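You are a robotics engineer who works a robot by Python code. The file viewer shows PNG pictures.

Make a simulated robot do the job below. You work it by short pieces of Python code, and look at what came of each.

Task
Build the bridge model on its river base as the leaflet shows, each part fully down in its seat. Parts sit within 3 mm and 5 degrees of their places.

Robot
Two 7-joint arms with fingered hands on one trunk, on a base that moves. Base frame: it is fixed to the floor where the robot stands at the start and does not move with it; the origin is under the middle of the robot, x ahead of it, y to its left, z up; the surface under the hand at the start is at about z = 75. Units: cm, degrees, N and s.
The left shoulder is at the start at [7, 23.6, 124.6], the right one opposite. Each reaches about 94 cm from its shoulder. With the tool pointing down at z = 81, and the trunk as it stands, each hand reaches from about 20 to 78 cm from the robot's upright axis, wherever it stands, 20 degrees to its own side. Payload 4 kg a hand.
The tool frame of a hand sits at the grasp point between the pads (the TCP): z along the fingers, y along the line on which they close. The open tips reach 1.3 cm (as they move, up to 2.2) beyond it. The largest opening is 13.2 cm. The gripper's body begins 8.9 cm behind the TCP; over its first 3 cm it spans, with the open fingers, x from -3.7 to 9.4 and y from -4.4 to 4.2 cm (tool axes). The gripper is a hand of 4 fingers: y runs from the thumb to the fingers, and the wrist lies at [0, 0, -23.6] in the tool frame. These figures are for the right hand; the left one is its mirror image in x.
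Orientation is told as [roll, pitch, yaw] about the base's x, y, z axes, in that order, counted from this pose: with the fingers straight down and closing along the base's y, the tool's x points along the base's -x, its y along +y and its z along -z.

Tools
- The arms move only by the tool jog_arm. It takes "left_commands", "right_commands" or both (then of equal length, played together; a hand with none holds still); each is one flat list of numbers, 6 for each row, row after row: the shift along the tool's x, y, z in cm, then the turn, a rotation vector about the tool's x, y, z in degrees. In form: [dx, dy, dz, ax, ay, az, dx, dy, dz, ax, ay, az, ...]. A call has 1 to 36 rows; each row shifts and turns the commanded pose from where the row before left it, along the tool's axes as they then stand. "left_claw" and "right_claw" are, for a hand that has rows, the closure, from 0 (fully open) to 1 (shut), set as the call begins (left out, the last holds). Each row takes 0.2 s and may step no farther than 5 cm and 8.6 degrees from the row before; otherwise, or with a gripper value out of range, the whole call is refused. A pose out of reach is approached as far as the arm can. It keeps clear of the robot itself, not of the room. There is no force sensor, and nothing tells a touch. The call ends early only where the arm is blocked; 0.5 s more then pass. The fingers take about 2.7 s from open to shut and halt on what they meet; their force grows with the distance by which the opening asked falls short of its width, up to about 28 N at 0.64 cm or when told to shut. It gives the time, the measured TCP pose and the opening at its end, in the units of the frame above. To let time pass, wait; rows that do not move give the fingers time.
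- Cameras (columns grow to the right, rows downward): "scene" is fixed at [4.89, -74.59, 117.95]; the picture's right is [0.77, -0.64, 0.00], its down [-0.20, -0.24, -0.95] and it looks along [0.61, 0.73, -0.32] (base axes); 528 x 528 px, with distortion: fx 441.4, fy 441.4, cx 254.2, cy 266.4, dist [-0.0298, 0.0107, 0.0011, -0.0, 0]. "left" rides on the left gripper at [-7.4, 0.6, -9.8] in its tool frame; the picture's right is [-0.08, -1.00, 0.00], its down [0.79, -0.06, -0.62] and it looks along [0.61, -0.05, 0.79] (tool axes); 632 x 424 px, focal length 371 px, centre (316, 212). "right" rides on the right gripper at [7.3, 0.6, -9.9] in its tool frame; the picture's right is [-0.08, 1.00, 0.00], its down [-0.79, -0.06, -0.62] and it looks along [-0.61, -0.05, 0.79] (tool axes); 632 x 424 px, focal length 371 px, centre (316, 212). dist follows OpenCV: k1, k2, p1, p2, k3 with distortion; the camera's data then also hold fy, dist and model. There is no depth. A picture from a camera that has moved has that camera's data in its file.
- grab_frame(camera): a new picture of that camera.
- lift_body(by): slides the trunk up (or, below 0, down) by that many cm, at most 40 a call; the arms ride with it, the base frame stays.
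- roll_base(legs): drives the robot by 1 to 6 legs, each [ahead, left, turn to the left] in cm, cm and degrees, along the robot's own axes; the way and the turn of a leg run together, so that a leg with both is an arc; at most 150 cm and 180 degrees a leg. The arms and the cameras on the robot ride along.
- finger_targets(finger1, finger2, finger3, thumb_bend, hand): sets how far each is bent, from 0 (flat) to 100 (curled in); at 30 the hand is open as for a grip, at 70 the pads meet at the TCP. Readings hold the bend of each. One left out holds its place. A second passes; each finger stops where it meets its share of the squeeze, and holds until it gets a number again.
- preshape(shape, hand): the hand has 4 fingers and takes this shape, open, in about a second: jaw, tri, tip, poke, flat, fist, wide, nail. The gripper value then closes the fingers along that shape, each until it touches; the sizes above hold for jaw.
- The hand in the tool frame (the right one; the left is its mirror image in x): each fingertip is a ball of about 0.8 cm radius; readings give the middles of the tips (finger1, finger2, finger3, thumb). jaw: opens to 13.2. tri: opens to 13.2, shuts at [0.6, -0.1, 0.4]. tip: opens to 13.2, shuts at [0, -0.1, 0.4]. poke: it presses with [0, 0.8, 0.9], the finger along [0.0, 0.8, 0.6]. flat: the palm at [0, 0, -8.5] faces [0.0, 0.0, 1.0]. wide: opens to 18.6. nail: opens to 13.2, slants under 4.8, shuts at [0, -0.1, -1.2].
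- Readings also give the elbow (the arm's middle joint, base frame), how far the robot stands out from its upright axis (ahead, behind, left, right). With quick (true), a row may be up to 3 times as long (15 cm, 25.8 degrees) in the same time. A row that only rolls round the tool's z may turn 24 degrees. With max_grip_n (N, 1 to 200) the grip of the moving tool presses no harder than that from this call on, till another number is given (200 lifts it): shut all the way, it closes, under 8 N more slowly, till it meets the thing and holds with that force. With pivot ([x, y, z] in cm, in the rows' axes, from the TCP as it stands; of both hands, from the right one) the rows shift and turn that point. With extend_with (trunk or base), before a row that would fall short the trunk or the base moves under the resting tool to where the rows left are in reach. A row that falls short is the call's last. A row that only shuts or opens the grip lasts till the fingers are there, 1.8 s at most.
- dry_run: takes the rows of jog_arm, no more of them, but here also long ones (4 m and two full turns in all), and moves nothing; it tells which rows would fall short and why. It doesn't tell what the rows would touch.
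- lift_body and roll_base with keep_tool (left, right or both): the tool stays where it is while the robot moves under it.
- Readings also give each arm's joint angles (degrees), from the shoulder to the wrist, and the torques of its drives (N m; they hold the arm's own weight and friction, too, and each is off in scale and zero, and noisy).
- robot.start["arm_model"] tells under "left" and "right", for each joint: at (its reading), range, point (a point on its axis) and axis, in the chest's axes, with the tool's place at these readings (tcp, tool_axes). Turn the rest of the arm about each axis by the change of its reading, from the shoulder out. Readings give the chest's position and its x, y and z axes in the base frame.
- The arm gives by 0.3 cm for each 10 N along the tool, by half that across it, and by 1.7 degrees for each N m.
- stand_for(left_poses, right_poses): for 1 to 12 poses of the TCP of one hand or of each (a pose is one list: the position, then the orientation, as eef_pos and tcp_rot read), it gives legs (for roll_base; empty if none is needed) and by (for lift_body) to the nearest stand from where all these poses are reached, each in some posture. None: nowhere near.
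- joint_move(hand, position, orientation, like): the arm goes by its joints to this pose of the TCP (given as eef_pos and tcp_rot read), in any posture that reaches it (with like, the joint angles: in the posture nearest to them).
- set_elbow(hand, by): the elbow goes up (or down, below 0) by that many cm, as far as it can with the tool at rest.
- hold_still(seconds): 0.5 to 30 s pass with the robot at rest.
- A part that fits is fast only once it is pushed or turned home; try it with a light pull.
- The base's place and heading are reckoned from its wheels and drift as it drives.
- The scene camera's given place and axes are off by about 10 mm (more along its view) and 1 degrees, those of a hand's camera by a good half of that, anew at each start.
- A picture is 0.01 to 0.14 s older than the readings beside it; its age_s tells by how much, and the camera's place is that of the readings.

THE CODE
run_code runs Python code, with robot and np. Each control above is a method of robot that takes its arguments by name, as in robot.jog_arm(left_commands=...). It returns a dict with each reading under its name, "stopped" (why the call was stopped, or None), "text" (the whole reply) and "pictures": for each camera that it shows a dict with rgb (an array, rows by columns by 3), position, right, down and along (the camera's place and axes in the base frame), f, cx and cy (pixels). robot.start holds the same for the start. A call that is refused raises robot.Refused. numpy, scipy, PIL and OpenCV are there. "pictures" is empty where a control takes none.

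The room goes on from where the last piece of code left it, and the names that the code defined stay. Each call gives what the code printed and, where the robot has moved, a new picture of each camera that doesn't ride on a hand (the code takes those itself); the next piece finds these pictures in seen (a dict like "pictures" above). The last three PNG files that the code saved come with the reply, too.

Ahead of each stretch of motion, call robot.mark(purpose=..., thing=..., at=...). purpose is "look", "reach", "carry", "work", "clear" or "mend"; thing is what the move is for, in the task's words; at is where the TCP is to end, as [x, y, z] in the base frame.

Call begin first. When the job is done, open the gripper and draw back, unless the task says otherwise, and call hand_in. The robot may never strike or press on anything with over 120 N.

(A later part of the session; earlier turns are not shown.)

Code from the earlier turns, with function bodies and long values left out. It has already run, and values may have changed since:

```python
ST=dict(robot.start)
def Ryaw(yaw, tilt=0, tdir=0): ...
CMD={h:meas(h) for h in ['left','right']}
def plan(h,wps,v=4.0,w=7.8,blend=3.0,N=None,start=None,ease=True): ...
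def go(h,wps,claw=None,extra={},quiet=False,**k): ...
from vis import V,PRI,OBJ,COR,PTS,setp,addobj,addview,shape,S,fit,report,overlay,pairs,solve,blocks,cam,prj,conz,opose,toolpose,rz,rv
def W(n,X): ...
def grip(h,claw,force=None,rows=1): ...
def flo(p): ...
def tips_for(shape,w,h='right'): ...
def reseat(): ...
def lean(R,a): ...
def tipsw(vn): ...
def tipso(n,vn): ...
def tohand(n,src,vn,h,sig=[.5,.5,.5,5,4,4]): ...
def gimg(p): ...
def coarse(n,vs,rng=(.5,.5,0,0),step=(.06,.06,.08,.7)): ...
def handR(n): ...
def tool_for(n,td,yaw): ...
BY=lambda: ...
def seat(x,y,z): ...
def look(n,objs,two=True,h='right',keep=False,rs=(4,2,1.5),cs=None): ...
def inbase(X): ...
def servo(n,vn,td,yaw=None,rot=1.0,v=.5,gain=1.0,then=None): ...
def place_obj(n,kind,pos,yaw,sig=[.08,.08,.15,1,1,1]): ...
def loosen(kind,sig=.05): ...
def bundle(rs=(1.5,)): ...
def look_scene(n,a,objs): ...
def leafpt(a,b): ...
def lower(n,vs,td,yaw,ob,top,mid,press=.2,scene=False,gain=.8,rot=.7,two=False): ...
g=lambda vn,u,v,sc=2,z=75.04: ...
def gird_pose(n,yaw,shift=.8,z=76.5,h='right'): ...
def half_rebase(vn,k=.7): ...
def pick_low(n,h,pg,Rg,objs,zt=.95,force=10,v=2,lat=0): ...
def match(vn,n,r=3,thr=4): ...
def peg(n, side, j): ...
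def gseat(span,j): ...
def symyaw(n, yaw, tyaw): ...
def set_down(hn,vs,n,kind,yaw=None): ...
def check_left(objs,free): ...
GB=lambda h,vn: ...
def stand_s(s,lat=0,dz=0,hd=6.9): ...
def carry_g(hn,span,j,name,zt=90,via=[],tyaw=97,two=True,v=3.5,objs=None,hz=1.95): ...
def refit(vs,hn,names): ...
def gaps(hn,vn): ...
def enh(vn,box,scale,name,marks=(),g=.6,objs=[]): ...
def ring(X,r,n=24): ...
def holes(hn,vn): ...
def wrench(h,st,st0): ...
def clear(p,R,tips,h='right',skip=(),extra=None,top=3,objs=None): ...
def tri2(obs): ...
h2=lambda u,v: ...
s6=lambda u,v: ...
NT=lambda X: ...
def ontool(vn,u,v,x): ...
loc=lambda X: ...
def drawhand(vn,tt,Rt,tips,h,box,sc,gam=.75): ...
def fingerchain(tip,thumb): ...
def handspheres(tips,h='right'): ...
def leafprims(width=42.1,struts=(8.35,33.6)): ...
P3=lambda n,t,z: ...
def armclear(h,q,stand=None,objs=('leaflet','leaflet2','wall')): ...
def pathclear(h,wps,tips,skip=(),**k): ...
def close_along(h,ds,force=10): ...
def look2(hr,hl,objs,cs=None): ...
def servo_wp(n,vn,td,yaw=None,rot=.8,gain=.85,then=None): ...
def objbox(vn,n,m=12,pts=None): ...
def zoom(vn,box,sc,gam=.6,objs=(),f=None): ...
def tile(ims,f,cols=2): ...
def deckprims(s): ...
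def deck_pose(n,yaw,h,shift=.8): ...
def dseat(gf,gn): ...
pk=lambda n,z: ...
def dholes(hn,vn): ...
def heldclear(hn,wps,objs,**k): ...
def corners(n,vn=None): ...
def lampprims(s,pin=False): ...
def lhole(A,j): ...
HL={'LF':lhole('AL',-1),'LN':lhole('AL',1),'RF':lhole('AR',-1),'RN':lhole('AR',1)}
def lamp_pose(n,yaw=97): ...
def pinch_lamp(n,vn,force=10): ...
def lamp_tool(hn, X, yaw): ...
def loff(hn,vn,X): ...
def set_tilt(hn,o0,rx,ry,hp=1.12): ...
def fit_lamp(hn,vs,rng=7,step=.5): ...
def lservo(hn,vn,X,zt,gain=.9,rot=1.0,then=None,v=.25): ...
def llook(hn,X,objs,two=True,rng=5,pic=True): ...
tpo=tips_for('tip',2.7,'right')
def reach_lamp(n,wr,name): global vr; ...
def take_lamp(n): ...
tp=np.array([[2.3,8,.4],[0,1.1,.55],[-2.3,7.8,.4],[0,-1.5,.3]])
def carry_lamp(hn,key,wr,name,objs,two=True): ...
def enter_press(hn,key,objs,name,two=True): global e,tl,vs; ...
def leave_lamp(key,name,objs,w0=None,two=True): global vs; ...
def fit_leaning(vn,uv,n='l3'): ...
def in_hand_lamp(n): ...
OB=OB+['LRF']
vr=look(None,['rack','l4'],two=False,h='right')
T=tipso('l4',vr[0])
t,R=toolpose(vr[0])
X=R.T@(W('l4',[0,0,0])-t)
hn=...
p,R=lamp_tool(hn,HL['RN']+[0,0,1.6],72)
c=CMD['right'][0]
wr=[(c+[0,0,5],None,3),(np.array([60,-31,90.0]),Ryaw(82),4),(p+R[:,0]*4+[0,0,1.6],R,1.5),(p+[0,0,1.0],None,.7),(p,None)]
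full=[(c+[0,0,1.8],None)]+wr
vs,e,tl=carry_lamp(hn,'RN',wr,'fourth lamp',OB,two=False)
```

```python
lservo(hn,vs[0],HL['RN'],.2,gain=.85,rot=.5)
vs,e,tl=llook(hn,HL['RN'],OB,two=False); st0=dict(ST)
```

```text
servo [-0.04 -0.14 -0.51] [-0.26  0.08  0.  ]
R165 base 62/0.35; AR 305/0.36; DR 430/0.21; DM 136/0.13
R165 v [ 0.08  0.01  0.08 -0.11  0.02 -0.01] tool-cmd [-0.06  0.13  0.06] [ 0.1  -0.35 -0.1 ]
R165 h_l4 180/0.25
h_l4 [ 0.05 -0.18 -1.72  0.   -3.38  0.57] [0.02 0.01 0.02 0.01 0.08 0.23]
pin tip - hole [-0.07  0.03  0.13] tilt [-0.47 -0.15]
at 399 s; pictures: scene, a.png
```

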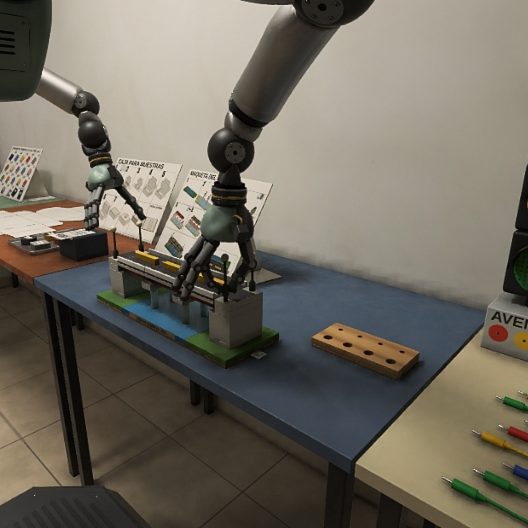

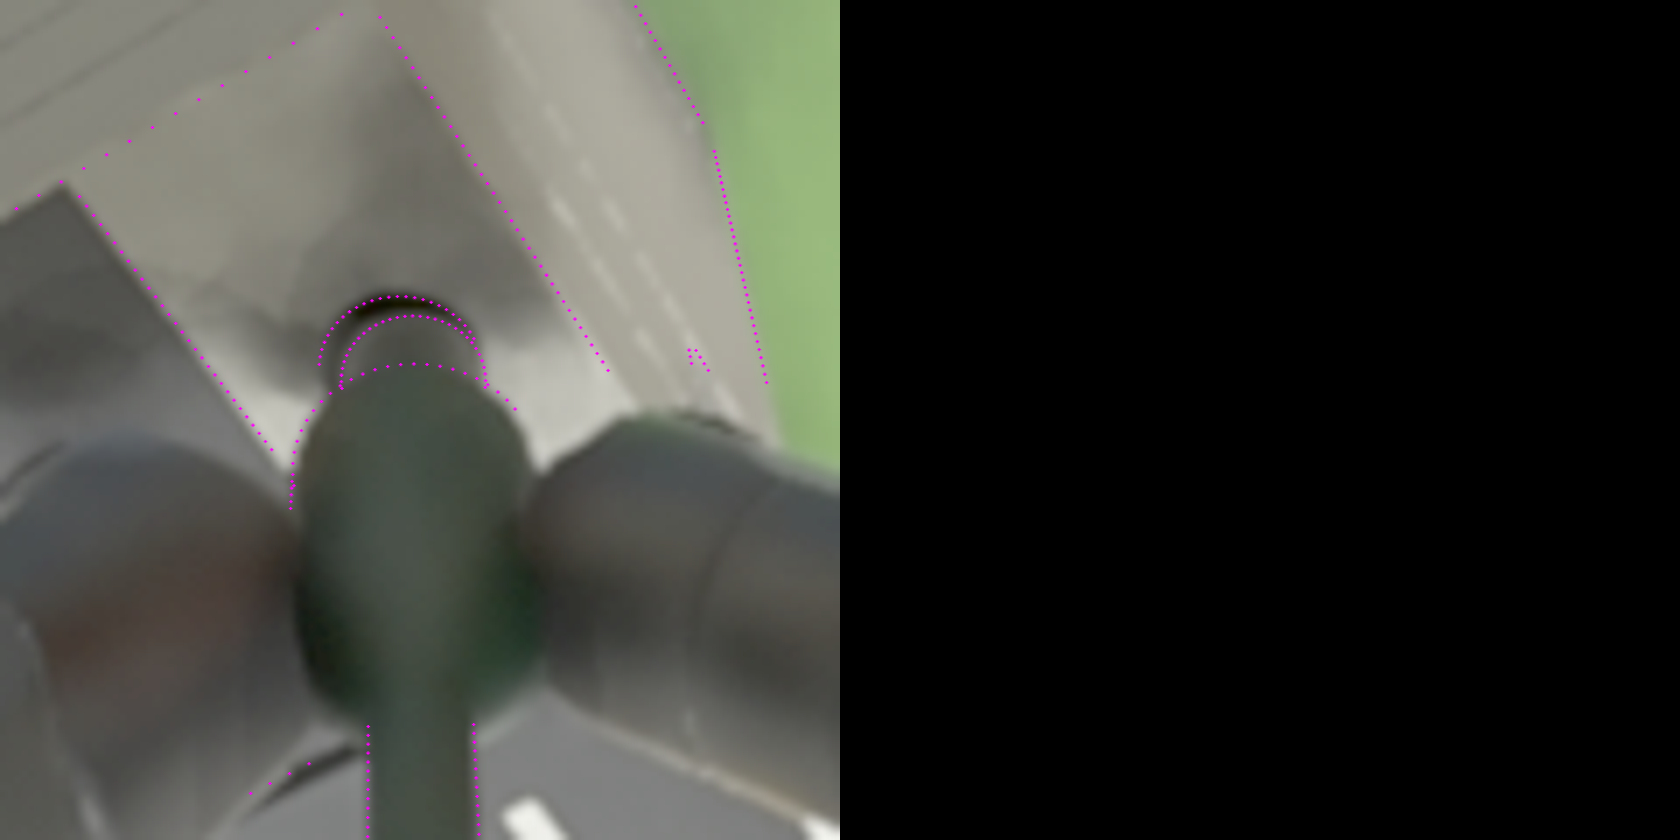

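```python
ok=enter_press(hn,'RN',OB,'fourth lamp',two=False); print(ok,e,tl)
```

```text
servo [ 0.05 -0.02  0.  ] [-0.  0.  0.]
R166 base 60/0.39; AR 287/0.42; DR 470/0.22; DM 110/0.21
R166 v [-0.01  0.07  0.09 -0.15  0.01 -0.01] tool-cmd [-0.04  0.11  0.05] [ 0.06 -0.34 -0.1 ]
R166 h_l4 152/0.30
h_l4 [ 0.07 -0.18 -1.73  0.   -3.46  0.48] [0.03 0.01 0.03 0.01 0.1  0.32]
pin tip - hole [ 0.02  0.02 -0.38] tilt [-0.57 -0.17]
(array([-0.06, -0.35,  0.98]), array([ 0.69,  0.04, -0.16, -0.22, -0.08,  0.03,  0.1 ]))
R167 base 64/0.35; AR 276/0.28; DR 478/0.19; DM 87/0.35
R167 v [ 0.01  0.03  0.05 -0.1  -0.03 -0.01] tool-cmd [-0.09  0.11  0.08] [-0.02 -0.36 -0.03]
R167 h_l4 160/0.31
h_l4 [ 0.06 -0.19 -1.73  0.   -3.6   1.07] [0.03 0.01 0.03 0.01 0.15 0.31]
pin tip - hole [-0.02 -0.02 -1.07] tilt [-0.52  0.51]
(array([-0.85,  0.03, -0.01]), array([-0.15,  0.19, -0.53,  0.14, -0.09,  0.21,  0.03]))
True [-0.02 -0.02 -1.07] [-0.52  0.51]
at 401 s; pictures: scene, a.png
```

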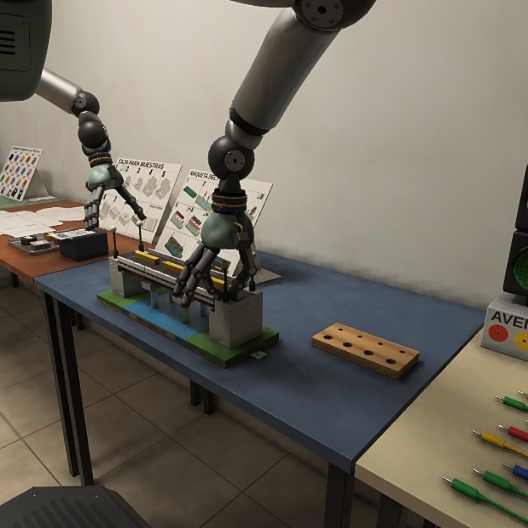

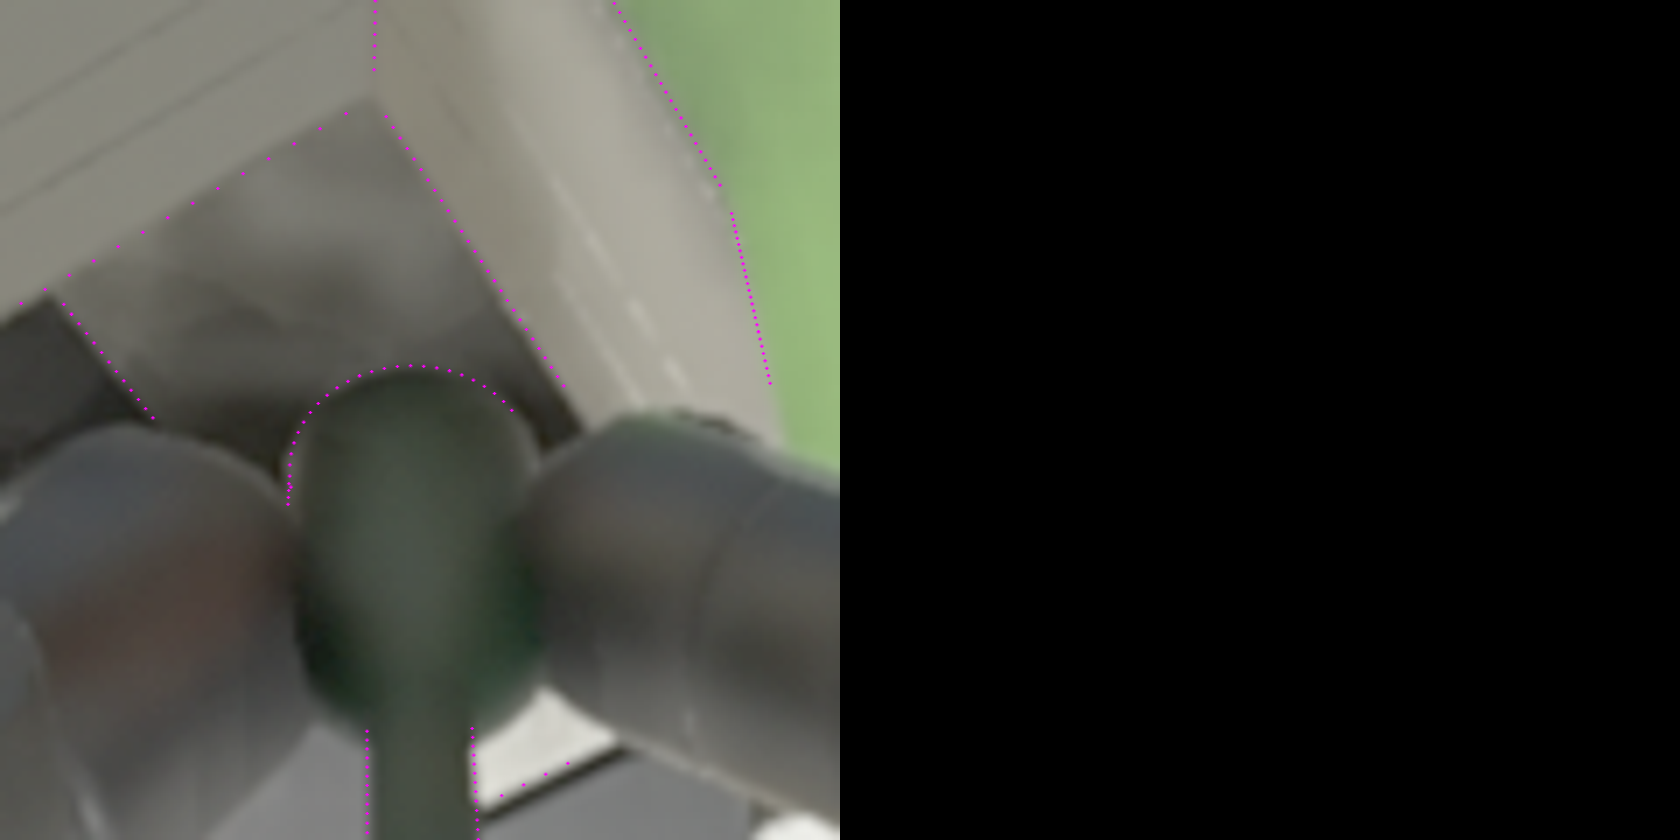

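```python
c,Rc=CMD['right']
w0=[(c+[0,0,1.8],None,1),(c+Rc[:,0]*5.5+[0,0,4.0],None)]
leave_lamp('RN','fourth lamp',OB,w0=w0,two=False)
```

```text
(5, [('AR', (0.62, 0)), ('LRN', (0.71, 0)), ('DR', (0.97, 0)), ('LRF', (1.51, 0)), ('GRN', (2.97, 0))])
right pos [ 49.24 -15.95  87.55] rot [ 3.  -0.9 71.8] w 3.1 | err [-0.13  0.1   0.05] [ 0.15 -0.35 -0.18] q [  71.   62. -110.  122.  -61.  -23.  -10.] elb [ 44. -42. 131.] t 403.0
[[2.35, 10.17, -1.19], [-0.01, 2.21, 0.61], [-2.32, 10.26, -1.18], [0.01, -2.77, 0.34]] [2.0, 62.0, 2.0, 59.0]
right pos [ 47.62 -21.1   91.39] rot [ 3.  -1.1 71.8] w 2.75 | err [-0.05  0.18 -0.05] [ 0.34 -0.42 -0.18] q [  74.   75. -108.  129.  -65.  -21.  -16.] elb [ 38. -46. 135.] t 404.6
R168 base 92/0.62; AR 229/0.31; DR 589/0.24; DM 150/0.18; LRF 107/0.49
R168 v [-0.    0.06  0.07 -0.18 -0.1  -0.03] tool-cmd [-0.14  0.22  0.01] [ 0.13 -0.5  -0.14]
R168 LRN 151/0.17
lamp - hole [-0.04  0.03 -0.03] [-0.16  0.03]
at 405 s; pictures: scene, b.png
```

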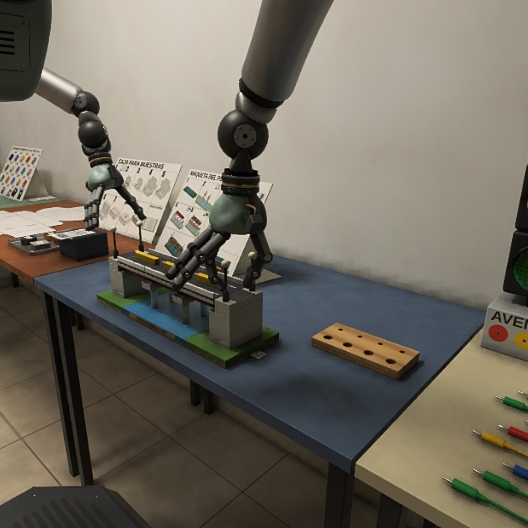

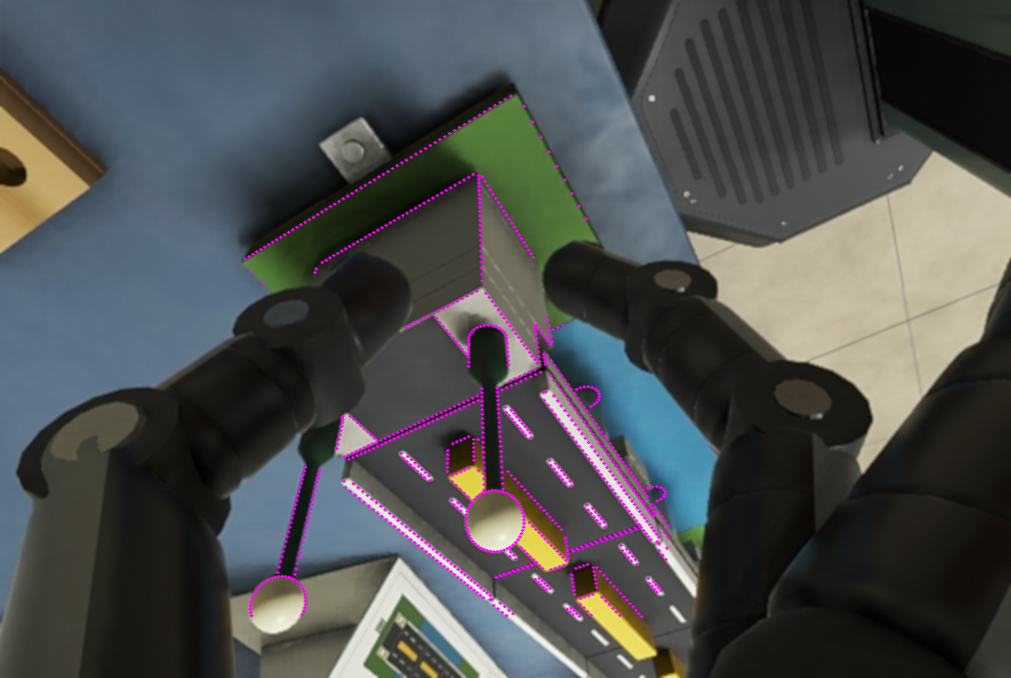

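```python
c,Rc=CMD['right']; tgt=np.array([45.5,-31.5,101.])
w=[(c+Rc[:,0]*4+[0,0,3],None,2),(tgt,None)]
print(pathclear('right',w,tpo,v=3))
print(robot.dry_run(right_commands=plan('right',w,v=3)[0].ravel().tolist())['text'])
robot.mark(purpose="clear",thing="bridge model",at=flo(tgt))
go('right',w,claw=0.0,v=3)
print({k:ST[k] for k in ST if k.startswith('left') and ('width' in k or 'eef' in k or 'shape' in k or 'rot' in k)})
from PIL import Image
for cam_ in ('right','left'):
    im=robot.grab_frame(camera=cam_)['pictures'][cam_]['rgb']
    Image.fromarray(np.asarray(im).astype('uint8')).resize((1264,848),Image.LANCZOS).save(f'fin_{cam_}.png')
im=robot.grab_frame(camera='scene')['pictures']['scene']['rgb']
Image.fromarray(np.asarray(im).astype('uint8')).crop((80,150,300,380)).resize((1100,1150),Image.LANCZOS).save('fin_scene.png')
```

```text
(6, [('LRN', (5.18, 0)), ('AR', (6.29, 0)), ('LRF', (7.78, 0)), ('DR', (8.14, 0)), ('GRN', (9.88, 0))])
every row is in reach
right fingertips at the last pose, as now bent (base frame): [[35.0, -30.4, 102.7], [43.2, -30.7, 100.5], [36.4, -26.0, 102.7], [47.5, -32.1, 100.5]]
right pos [ 45.48 -31.43 101.04] rot [ 3.2 -0.7 71.8] w 11.5 | err [-0.02  0.07  0.04] [ 0.02 -0.1  -0.17] q [ 83.  99. -97. 134. -80.  -6. -31.] elb [ 25. -49. 139.] t 406.3
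{'left_eef_pos': [52.67, 37.07, 91.13], 'left_tcp_rot': [0.2, 21.8, 96.7], 'left_width': 13.16, 'left_shape': 'jaw'}
at 406 s; pictures: scene, fin_right.png, fin_left.png, fin_scene.png
```

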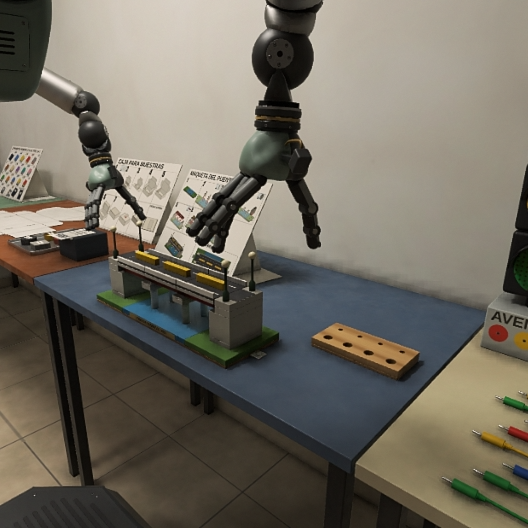

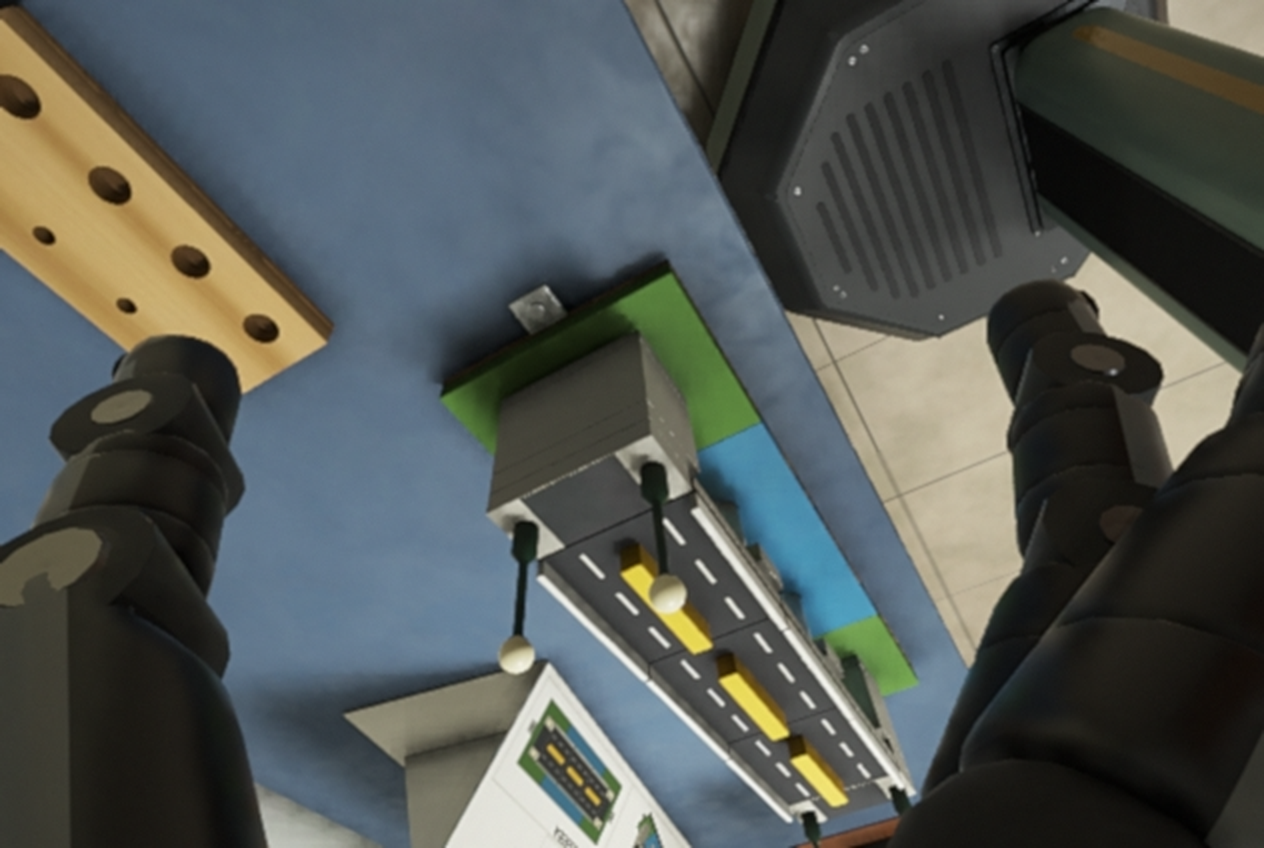

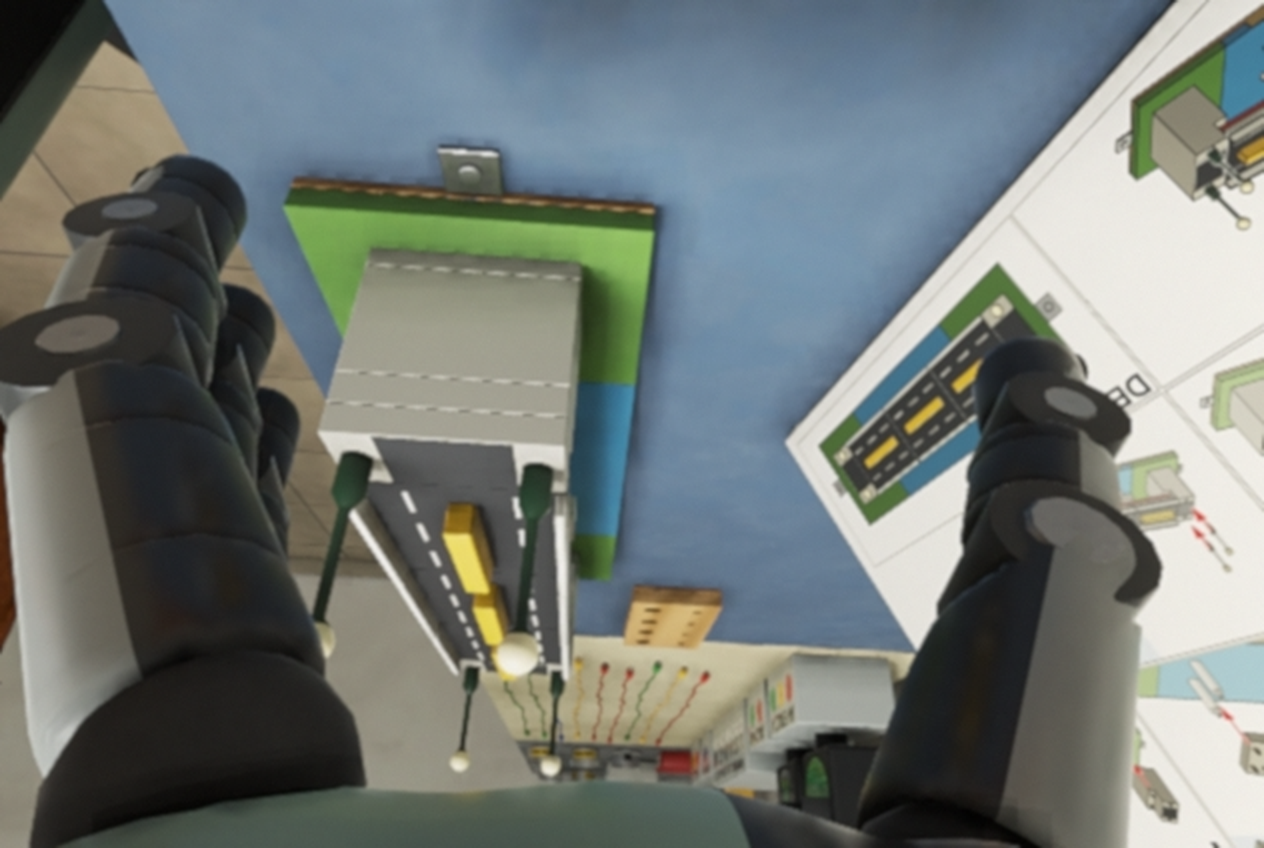

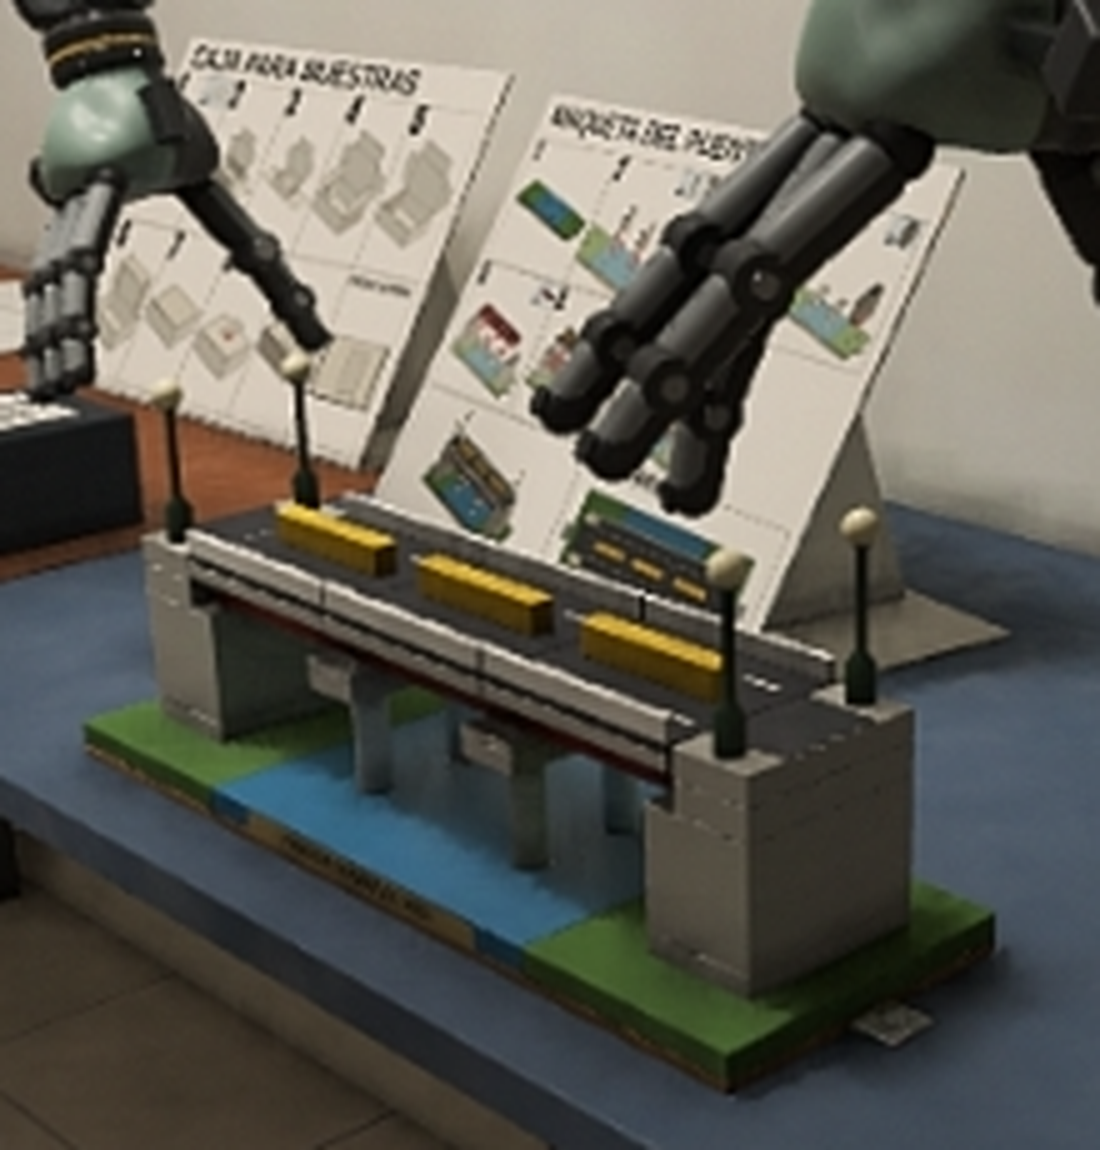

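```python
OB2=OB+['LRN']
vs=look(None,OB2,two=True,h='right')
for n in ['LLF','LLN','LRF','LRN']:
    try:
        fit(pairs(vs,[n]),['o_'+n],rs=(3,2,1.5)); report(pairs(vs,[n]))
        print(n,'- hole',np.round(W(n,[0,0,0])-HL[n[1:]],2),'tilt',np.round(V['o_'+n][4:],1))
    except Exception as ex: print(n,'err',ex)
for n in ['AL','AR','DL','DM','DR']:
    print(n,inbase(n))
overlay(vs[0],'a.png',None,2.0); overlay(vs[1],'b.png',None,2.0)
```

```text
R169 base 159/0.26; AR 219/0.30; AL 36/0.23; DR 345/0.14; DL 105/0.33; DM 266/0.28; LRF 84/0.33; LRN 83/0.21
L169 base 156/0.12; AR 56/0.31; AL 256/0.29; DR 67/0.45; DL 196/0.25; DM 107/0.28; LLF 104/0.30; LLN 52/0.15; LRF 35/0.19; LRN 45/0.14
R169 v [-0.02  0.06  0.04 -0.07 -0.07  0.  ] tool-cmd [-0.02  0.12  0.06] [-0.06 -0.15 -0.08]
L169 LLF 104/0.26
LLF - hole [-0.02 -0.08  0.02] tilt [ 0.6 -0.2]
L169 LLN 52/0.13
LLN - hole [-0.02 -0.03 -0.  ] tilt [ 0.5 -0.1]
R169 LRF 84/0.15
L169 LRF 36/0.15
LRF - hole [-0.02 -0.01 -0.01] tilt [ 0.1 -0.2]
R169 LRN 83/0.19
L169 LRN 45/0.10
LRN - hole [-0.02  0.02 -0.03] tilt [-0.2 -0. ]
Traceback (most recent call last):
  File "code206", line 9, in <module>
    print(n,inbase(n))
            ~~~~~~^^^
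  File "code50", line 5, in inbase
    def inbase(X): tb,Rb=opose('base'); return Rb.T@(np.array(X)-tb)-[0,0,S('base')['H']]
                                                     ~~~~~~~~~~~^~~
numpy._core._exceptions._UFuncNoLoopError: ufunc 'subtract' did not contain a loop with signature matching types (dtype('<U2'), dtype('float64')) -> None
at 406 s; pictures: none, as the robot has not moved
```

```python
for n in ['AL','AR','DL','DM','DR']:
    old=V['o_'+n].copy()
    try:
        fit(pairs(vs,[n]),['o_'+n],rs=(3,2,1.5))
    except Exception as ex: print('err',ex)
    print(n,np.round(inbase(W(n,[0,0,0])),2),'change',np.round(V['o_'+n]-old,2),'rot',np.round(V['o_'+n][3:],1))
print(np.round(V['o_base'],2))
overlay(vs[0],'a.png',None,2.0); overlay(vs[1],'b.png',None,2.0)
```

```text
AL [17.73 -0.04  0.09] change [ 0.01  0.    0.02  0.18 -0.58  0.  ] rot [277.6  -0.3   0.1]
AR [-17.62  -0.07   0.07] change [ 0.01  0.07  0.01 -0.09  0.84 -0.06] rot [97.1  0.6 -0. ]
DL [11.01 -0.03  8.03] change [-0.02 -0.01 -0.   -0.04 -0.17 -0.06] rot [97.1 -0.2 -0. ]
DM [0.11 0.04 8.03] change [-0.02  0.08  0.01 -0.07  0.15 -0.03] rot [96.7 -0.1  0.1]
DR [-10.93   0.06   8.04] change [-0.    0.02 -0.02 -0.1   0.02  0.13] rot [96.9 -0.3 -0. ]
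[50.52  2.96  0.   97.22  0.    0.  ]
at 406 s; pictures: a.png, b.png
```

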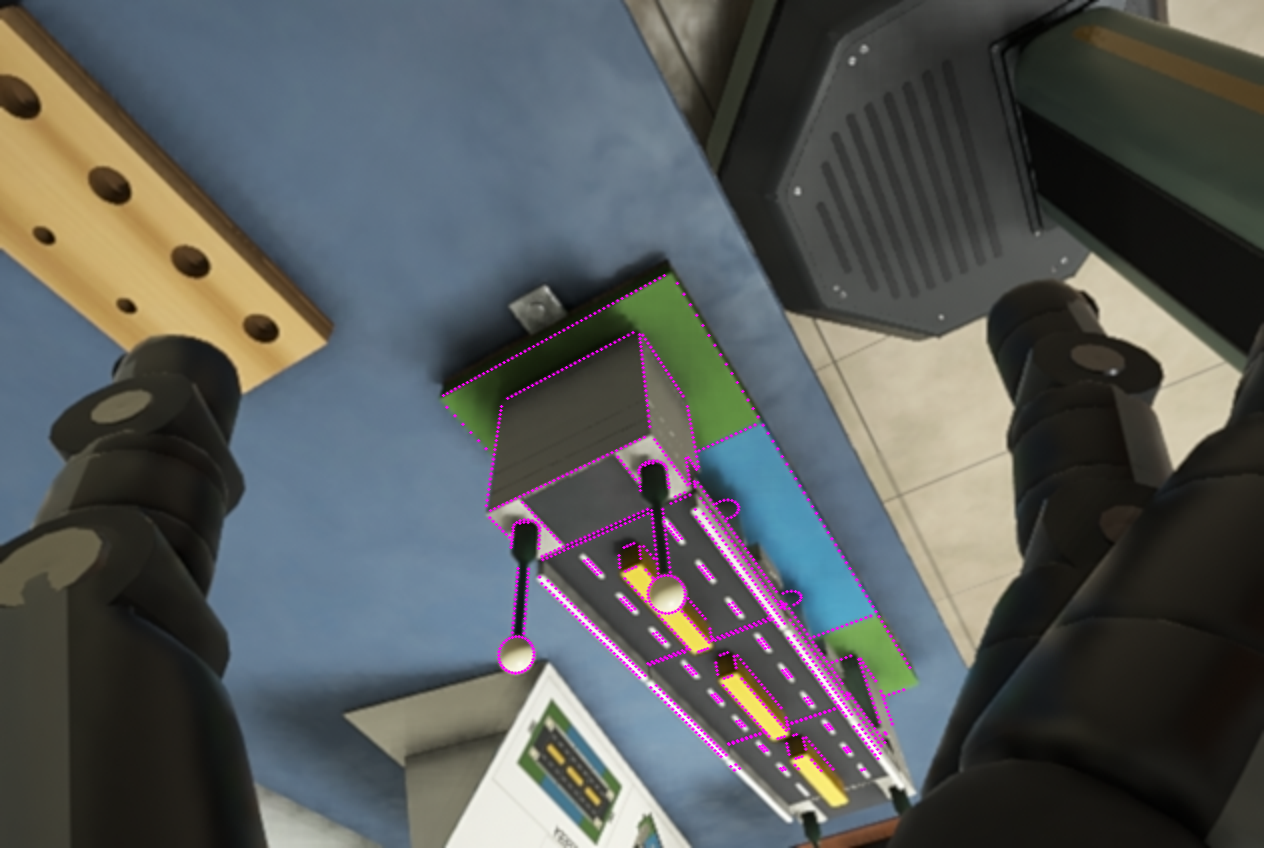

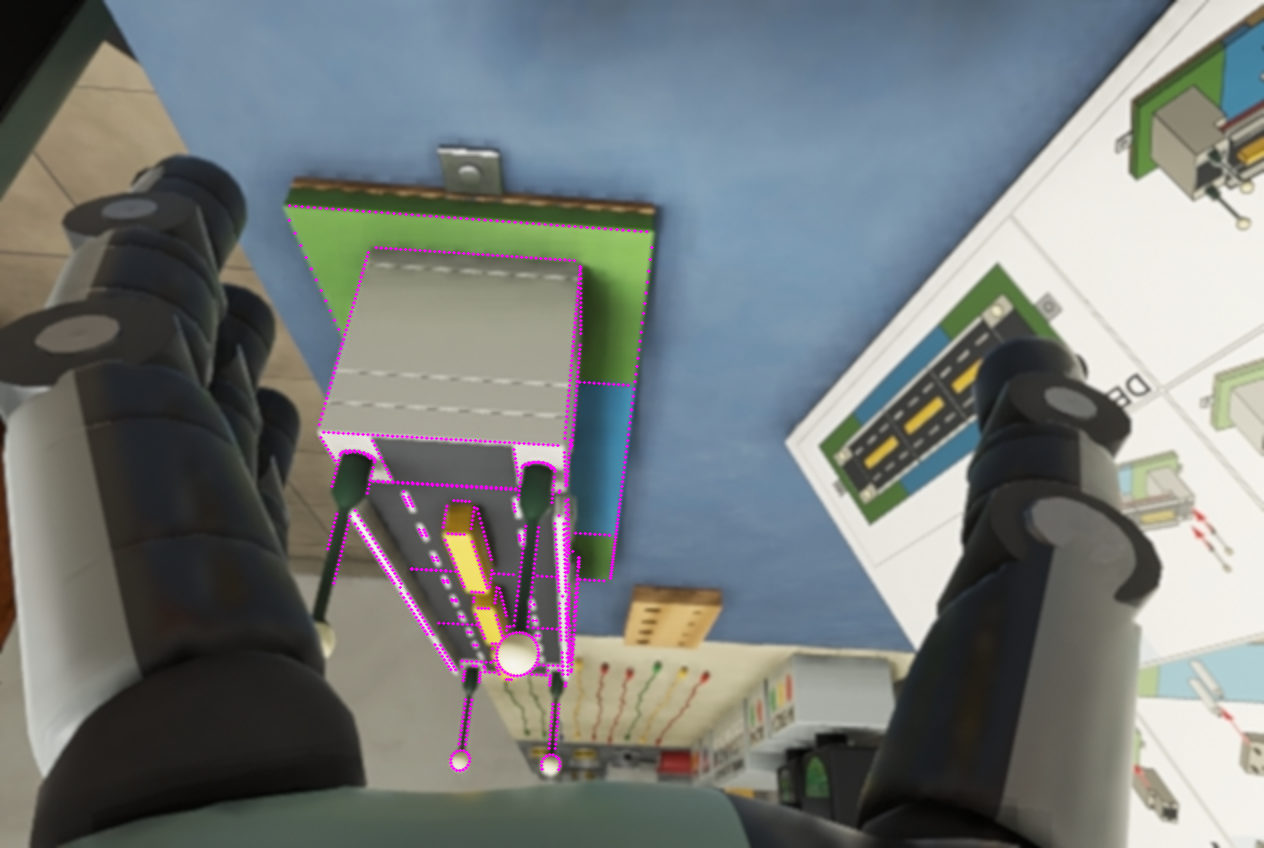

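Request:
hand_in()

```text
Handed in.
```

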